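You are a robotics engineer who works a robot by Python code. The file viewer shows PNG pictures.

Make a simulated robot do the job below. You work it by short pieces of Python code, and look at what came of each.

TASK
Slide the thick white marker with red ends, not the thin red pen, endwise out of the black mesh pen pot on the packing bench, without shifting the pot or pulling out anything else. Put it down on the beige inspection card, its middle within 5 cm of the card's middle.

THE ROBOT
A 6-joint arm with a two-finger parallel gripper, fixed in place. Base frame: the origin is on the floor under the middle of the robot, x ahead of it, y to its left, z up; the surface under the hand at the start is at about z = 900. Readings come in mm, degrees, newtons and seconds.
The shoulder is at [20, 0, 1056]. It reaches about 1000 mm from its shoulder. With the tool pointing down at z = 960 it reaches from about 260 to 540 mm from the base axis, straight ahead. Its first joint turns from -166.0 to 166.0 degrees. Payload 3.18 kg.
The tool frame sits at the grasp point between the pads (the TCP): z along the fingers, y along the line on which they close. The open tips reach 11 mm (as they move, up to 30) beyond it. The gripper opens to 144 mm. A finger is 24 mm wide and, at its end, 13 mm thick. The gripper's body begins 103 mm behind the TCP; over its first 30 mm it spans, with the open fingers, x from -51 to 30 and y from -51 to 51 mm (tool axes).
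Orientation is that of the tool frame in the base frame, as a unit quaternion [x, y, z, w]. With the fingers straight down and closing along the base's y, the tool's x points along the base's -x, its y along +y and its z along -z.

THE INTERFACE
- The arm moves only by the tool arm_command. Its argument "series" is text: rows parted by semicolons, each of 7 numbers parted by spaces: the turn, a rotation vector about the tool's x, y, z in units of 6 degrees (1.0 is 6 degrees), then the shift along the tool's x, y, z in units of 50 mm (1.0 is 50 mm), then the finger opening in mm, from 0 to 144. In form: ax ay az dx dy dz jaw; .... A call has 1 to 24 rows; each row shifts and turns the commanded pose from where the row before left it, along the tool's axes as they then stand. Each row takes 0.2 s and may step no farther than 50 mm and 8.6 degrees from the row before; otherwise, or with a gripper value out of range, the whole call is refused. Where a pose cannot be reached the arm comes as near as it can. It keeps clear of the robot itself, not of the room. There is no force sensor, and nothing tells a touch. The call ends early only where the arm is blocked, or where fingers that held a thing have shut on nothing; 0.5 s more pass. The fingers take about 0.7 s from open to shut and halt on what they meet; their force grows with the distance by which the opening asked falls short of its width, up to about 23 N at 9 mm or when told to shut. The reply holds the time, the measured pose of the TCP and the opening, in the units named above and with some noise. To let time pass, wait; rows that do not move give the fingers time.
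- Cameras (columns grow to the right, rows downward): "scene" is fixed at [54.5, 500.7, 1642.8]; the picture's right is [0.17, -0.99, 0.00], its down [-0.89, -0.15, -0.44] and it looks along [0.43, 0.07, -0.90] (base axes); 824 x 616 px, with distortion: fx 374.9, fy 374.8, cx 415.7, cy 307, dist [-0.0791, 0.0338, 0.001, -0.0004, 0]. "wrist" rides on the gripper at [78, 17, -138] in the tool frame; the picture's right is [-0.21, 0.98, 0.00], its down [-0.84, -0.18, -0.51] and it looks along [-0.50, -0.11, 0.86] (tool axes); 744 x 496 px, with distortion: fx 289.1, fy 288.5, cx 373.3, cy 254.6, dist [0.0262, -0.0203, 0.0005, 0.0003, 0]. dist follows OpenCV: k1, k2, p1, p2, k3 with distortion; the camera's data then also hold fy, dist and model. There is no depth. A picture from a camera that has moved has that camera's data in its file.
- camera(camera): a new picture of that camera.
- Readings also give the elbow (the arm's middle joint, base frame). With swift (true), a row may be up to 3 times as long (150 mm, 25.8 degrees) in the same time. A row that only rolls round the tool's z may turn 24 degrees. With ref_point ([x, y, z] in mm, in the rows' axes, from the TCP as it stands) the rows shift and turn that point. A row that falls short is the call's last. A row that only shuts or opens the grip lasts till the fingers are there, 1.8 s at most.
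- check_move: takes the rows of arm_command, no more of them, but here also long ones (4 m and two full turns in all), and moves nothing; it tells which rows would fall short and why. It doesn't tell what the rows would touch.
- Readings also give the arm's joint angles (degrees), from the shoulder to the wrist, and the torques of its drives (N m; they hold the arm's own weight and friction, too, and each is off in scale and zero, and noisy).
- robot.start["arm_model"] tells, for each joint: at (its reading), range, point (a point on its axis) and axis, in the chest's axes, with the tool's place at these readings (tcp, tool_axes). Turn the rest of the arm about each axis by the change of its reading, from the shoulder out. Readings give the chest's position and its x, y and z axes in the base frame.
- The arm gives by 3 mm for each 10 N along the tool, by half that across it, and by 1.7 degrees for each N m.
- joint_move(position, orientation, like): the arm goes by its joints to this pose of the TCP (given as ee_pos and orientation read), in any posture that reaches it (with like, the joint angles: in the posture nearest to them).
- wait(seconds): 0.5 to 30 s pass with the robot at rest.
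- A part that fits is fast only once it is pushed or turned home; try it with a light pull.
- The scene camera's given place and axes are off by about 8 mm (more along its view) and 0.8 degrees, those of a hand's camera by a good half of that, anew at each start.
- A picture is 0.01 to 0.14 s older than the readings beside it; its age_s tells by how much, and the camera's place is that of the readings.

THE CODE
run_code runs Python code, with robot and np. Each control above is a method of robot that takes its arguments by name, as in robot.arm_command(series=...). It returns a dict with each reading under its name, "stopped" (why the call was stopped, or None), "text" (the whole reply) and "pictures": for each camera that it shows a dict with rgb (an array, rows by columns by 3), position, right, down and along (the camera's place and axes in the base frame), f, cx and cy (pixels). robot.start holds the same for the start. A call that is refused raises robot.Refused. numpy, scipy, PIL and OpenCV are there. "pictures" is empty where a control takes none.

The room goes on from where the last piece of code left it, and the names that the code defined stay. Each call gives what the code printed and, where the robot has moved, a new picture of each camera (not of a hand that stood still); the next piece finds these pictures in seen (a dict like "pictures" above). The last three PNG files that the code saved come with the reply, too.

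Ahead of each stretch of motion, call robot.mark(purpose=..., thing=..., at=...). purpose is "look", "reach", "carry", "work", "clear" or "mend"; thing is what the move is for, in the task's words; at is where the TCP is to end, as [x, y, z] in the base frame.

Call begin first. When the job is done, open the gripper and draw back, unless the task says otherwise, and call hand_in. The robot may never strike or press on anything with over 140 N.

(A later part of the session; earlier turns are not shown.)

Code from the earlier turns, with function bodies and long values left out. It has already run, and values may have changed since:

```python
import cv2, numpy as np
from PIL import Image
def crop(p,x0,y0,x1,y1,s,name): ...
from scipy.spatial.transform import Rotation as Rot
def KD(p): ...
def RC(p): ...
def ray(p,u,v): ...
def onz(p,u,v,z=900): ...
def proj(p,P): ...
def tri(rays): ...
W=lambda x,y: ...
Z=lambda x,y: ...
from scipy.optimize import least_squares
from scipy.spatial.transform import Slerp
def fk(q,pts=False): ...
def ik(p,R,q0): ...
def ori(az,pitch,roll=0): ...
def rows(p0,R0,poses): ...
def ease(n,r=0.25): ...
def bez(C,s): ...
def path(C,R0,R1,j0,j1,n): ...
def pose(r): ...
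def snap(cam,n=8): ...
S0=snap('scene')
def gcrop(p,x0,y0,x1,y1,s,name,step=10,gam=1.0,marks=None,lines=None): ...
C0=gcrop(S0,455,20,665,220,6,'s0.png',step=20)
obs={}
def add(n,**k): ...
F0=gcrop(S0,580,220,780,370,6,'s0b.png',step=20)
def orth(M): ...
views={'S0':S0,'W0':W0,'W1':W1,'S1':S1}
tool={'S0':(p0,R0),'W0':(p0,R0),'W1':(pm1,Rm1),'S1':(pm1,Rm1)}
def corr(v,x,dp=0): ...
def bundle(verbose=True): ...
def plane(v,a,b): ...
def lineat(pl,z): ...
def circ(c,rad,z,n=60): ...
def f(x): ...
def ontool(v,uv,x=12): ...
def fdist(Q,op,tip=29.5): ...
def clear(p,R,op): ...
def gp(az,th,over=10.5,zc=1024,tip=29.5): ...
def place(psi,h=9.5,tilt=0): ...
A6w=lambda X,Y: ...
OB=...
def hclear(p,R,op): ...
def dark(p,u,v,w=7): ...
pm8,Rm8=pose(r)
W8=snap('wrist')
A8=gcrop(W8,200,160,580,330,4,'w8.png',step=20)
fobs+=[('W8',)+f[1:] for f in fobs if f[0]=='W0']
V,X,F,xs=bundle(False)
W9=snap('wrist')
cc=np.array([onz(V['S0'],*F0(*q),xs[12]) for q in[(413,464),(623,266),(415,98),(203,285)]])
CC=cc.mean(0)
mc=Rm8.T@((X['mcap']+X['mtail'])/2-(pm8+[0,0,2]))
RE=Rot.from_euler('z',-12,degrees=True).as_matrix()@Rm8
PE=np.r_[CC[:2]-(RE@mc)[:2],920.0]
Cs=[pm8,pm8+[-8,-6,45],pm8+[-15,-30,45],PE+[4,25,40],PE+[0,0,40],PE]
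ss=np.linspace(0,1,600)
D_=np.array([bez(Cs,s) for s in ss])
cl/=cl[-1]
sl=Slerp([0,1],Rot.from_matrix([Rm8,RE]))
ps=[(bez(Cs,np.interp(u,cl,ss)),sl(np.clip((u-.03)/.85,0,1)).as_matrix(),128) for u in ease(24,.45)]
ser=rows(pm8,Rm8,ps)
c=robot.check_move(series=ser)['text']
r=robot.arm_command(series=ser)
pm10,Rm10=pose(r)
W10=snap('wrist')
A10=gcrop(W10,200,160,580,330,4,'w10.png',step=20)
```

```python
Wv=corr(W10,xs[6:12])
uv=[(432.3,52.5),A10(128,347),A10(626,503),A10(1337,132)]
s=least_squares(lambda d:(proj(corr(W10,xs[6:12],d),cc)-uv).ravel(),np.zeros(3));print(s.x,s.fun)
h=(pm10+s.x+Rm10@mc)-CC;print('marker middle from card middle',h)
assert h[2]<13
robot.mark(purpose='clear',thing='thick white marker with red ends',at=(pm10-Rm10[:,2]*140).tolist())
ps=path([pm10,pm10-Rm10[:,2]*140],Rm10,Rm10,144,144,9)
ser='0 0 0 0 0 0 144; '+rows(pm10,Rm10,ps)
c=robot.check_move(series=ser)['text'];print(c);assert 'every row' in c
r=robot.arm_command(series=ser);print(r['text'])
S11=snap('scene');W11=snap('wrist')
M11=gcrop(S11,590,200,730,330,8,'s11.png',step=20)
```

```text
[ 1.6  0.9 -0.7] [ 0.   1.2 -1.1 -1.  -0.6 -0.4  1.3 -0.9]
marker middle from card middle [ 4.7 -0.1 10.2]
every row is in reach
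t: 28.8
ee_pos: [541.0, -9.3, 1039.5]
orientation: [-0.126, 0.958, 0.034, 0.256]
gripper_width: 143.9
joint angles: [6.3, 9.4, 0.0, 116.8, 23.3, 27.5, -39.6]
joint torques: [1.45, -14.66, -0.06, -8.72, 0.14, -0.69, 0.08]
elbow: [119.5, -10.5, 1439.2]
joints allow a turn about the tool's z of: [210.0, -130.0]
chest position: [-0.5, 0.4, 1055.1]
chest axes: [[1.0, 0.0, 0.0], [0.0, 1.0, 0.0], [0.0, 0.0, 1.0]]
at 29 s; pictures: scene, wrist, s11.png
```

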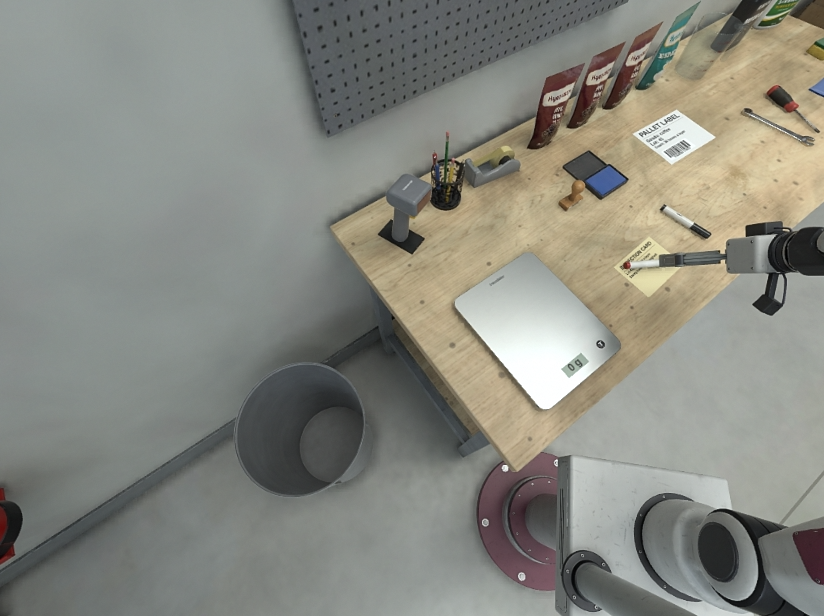

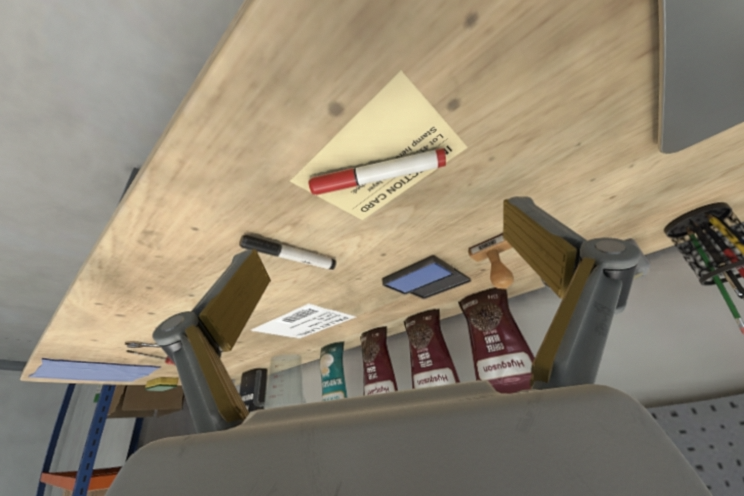

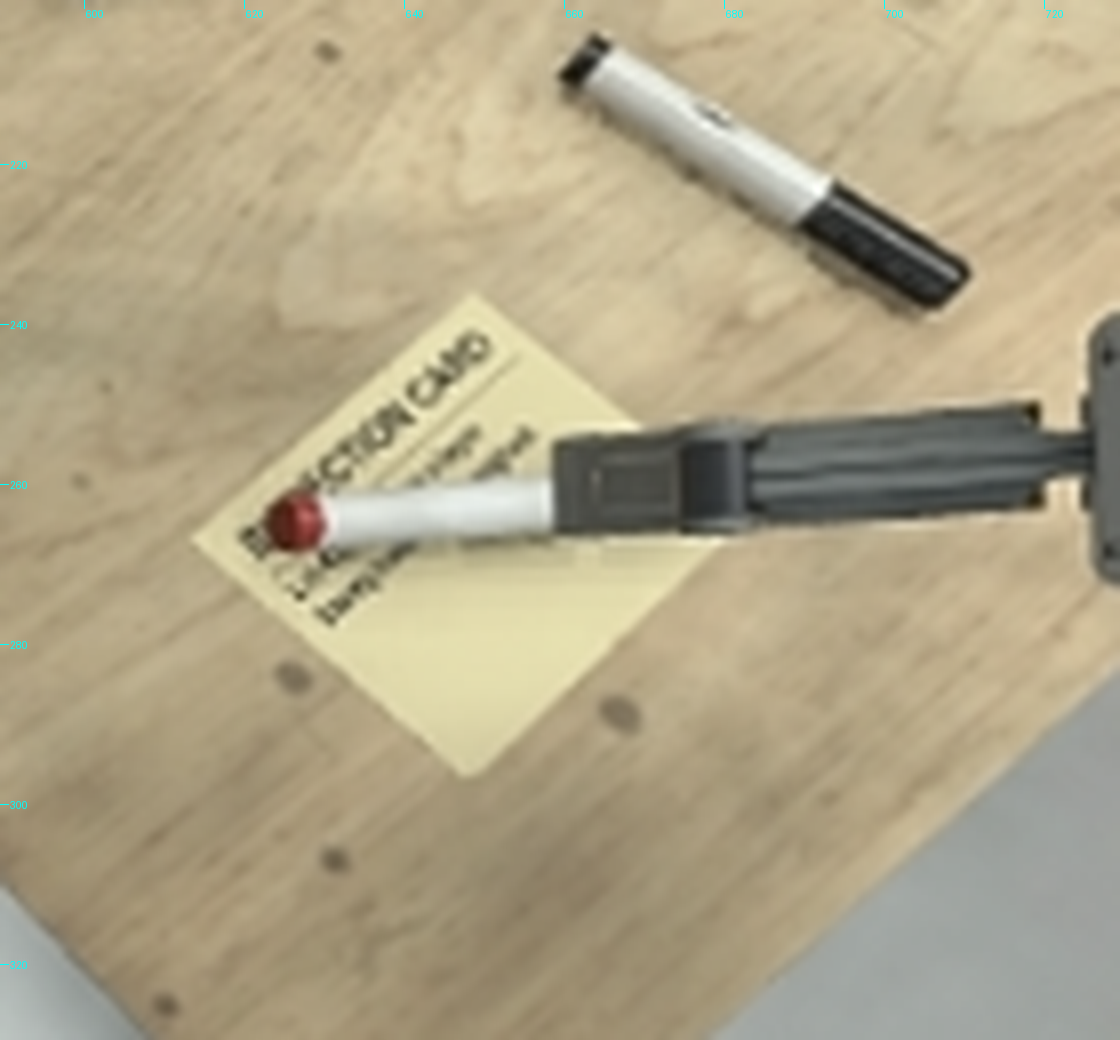

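```python
W12=snap('wrist');S12=snap('scene');Wv=corr(W12,xs[6:12])
print('change at marker',np.abs(W12['rgb'].astype(int)-W11['rgb'])[130:210,295:460].max())
c2=np.mean([onz(Wv,*q,899.5) for q in[(402,70),(290,180),(362,220),(468,147)]],0);m2=np.mean([onz(Wv,*q,908.5) for q in[(310,186),(445,157)]],0)
print(c2,m2,np.linalg.norm((m2-c2)[:2]))
a=S0['rgb'].astype(float);b=S12['rgb'].astype(float);b*=np.median(a[:400,330:])/np.median(b[:400,330:])
Image.fromarray(np.clip(np.abs(a-b)[:430,330:]*4,0,255).astype(np.uint8)).resize((988,860)).save('diff.png')
a=np.hstack([S0['rgb'][120:235,420:525],S12['rgb'][120:235,420:525]]);Image.fromarray(a).resize((a.shape[1]*7,a.shape[0]*7),Image.LANCZOS).save('cmp.png')
```

```text
change at marker 8
[606.   11.6 899.5] [607.3   9.6 908.5] 2.3957608177987386
at 29 s; pictures: diff.png, cmp.png
```

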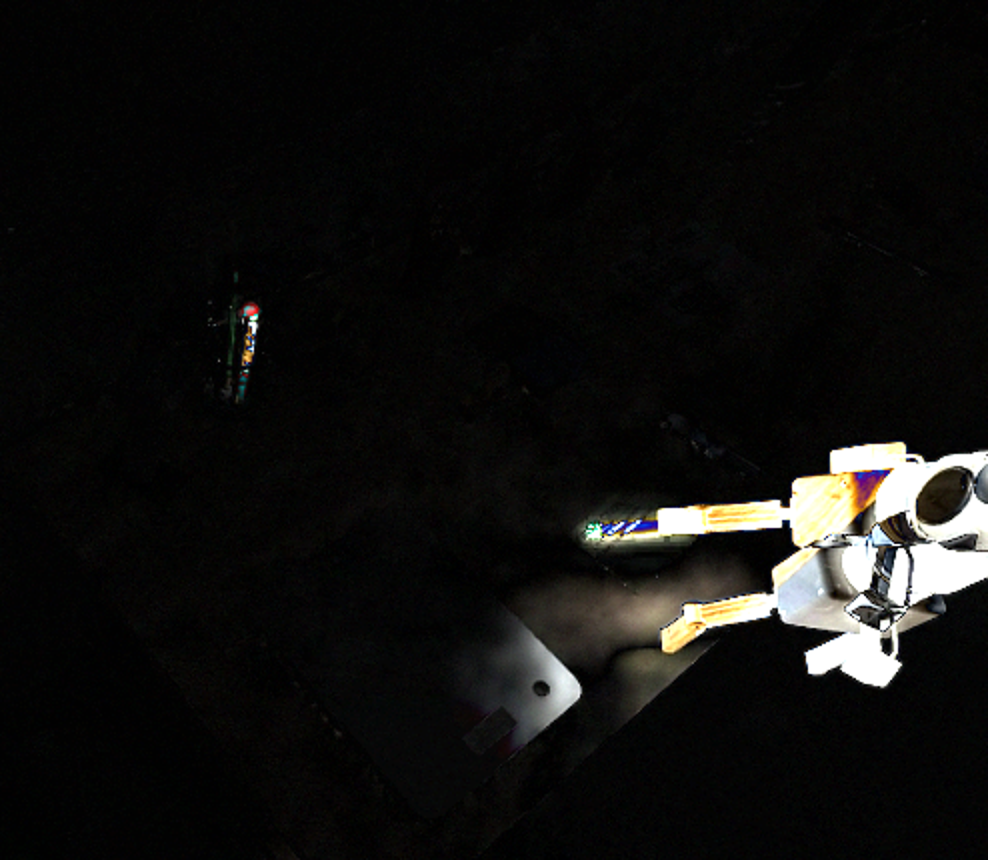

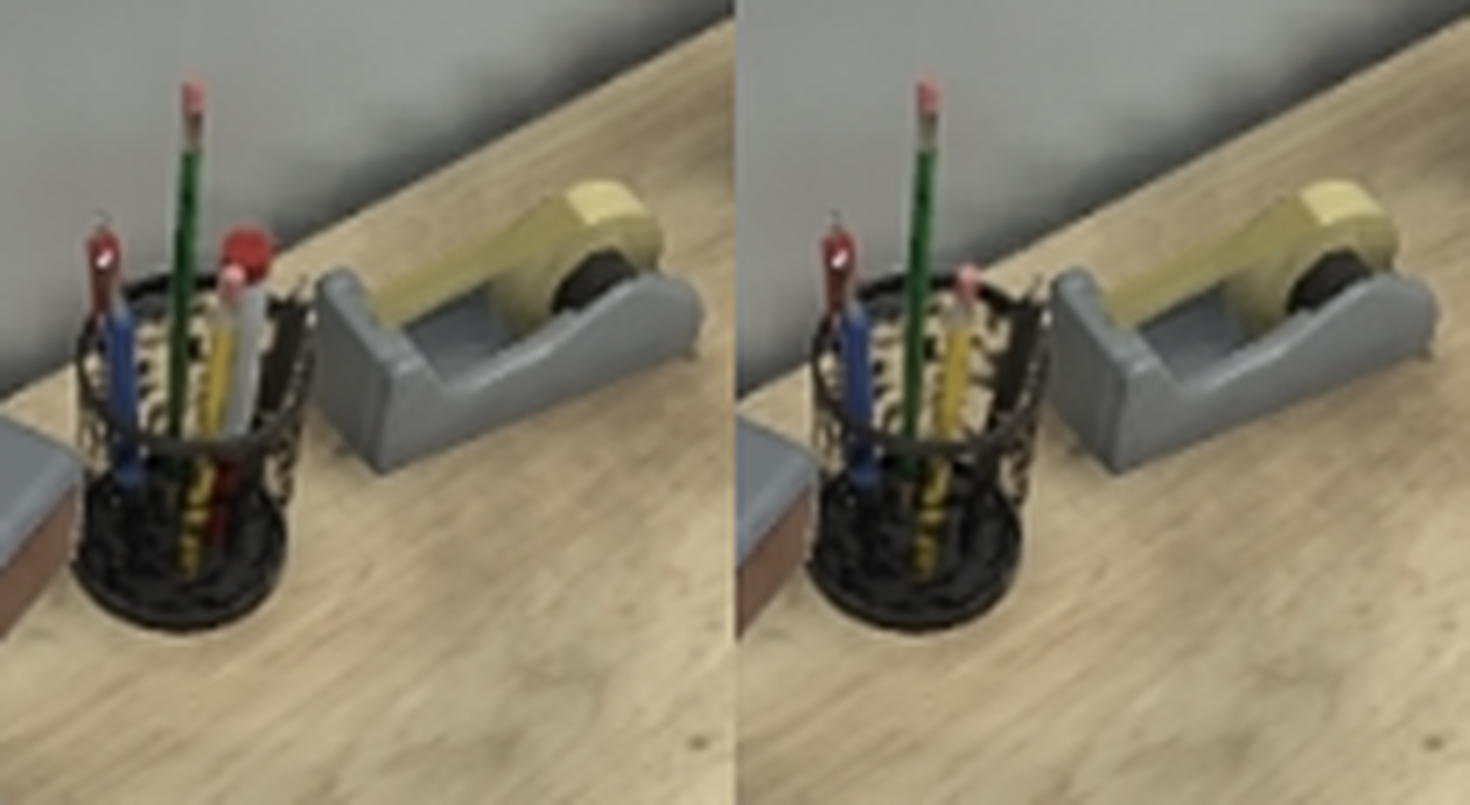

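Request:
hand_in()

```text
Handed in.
```

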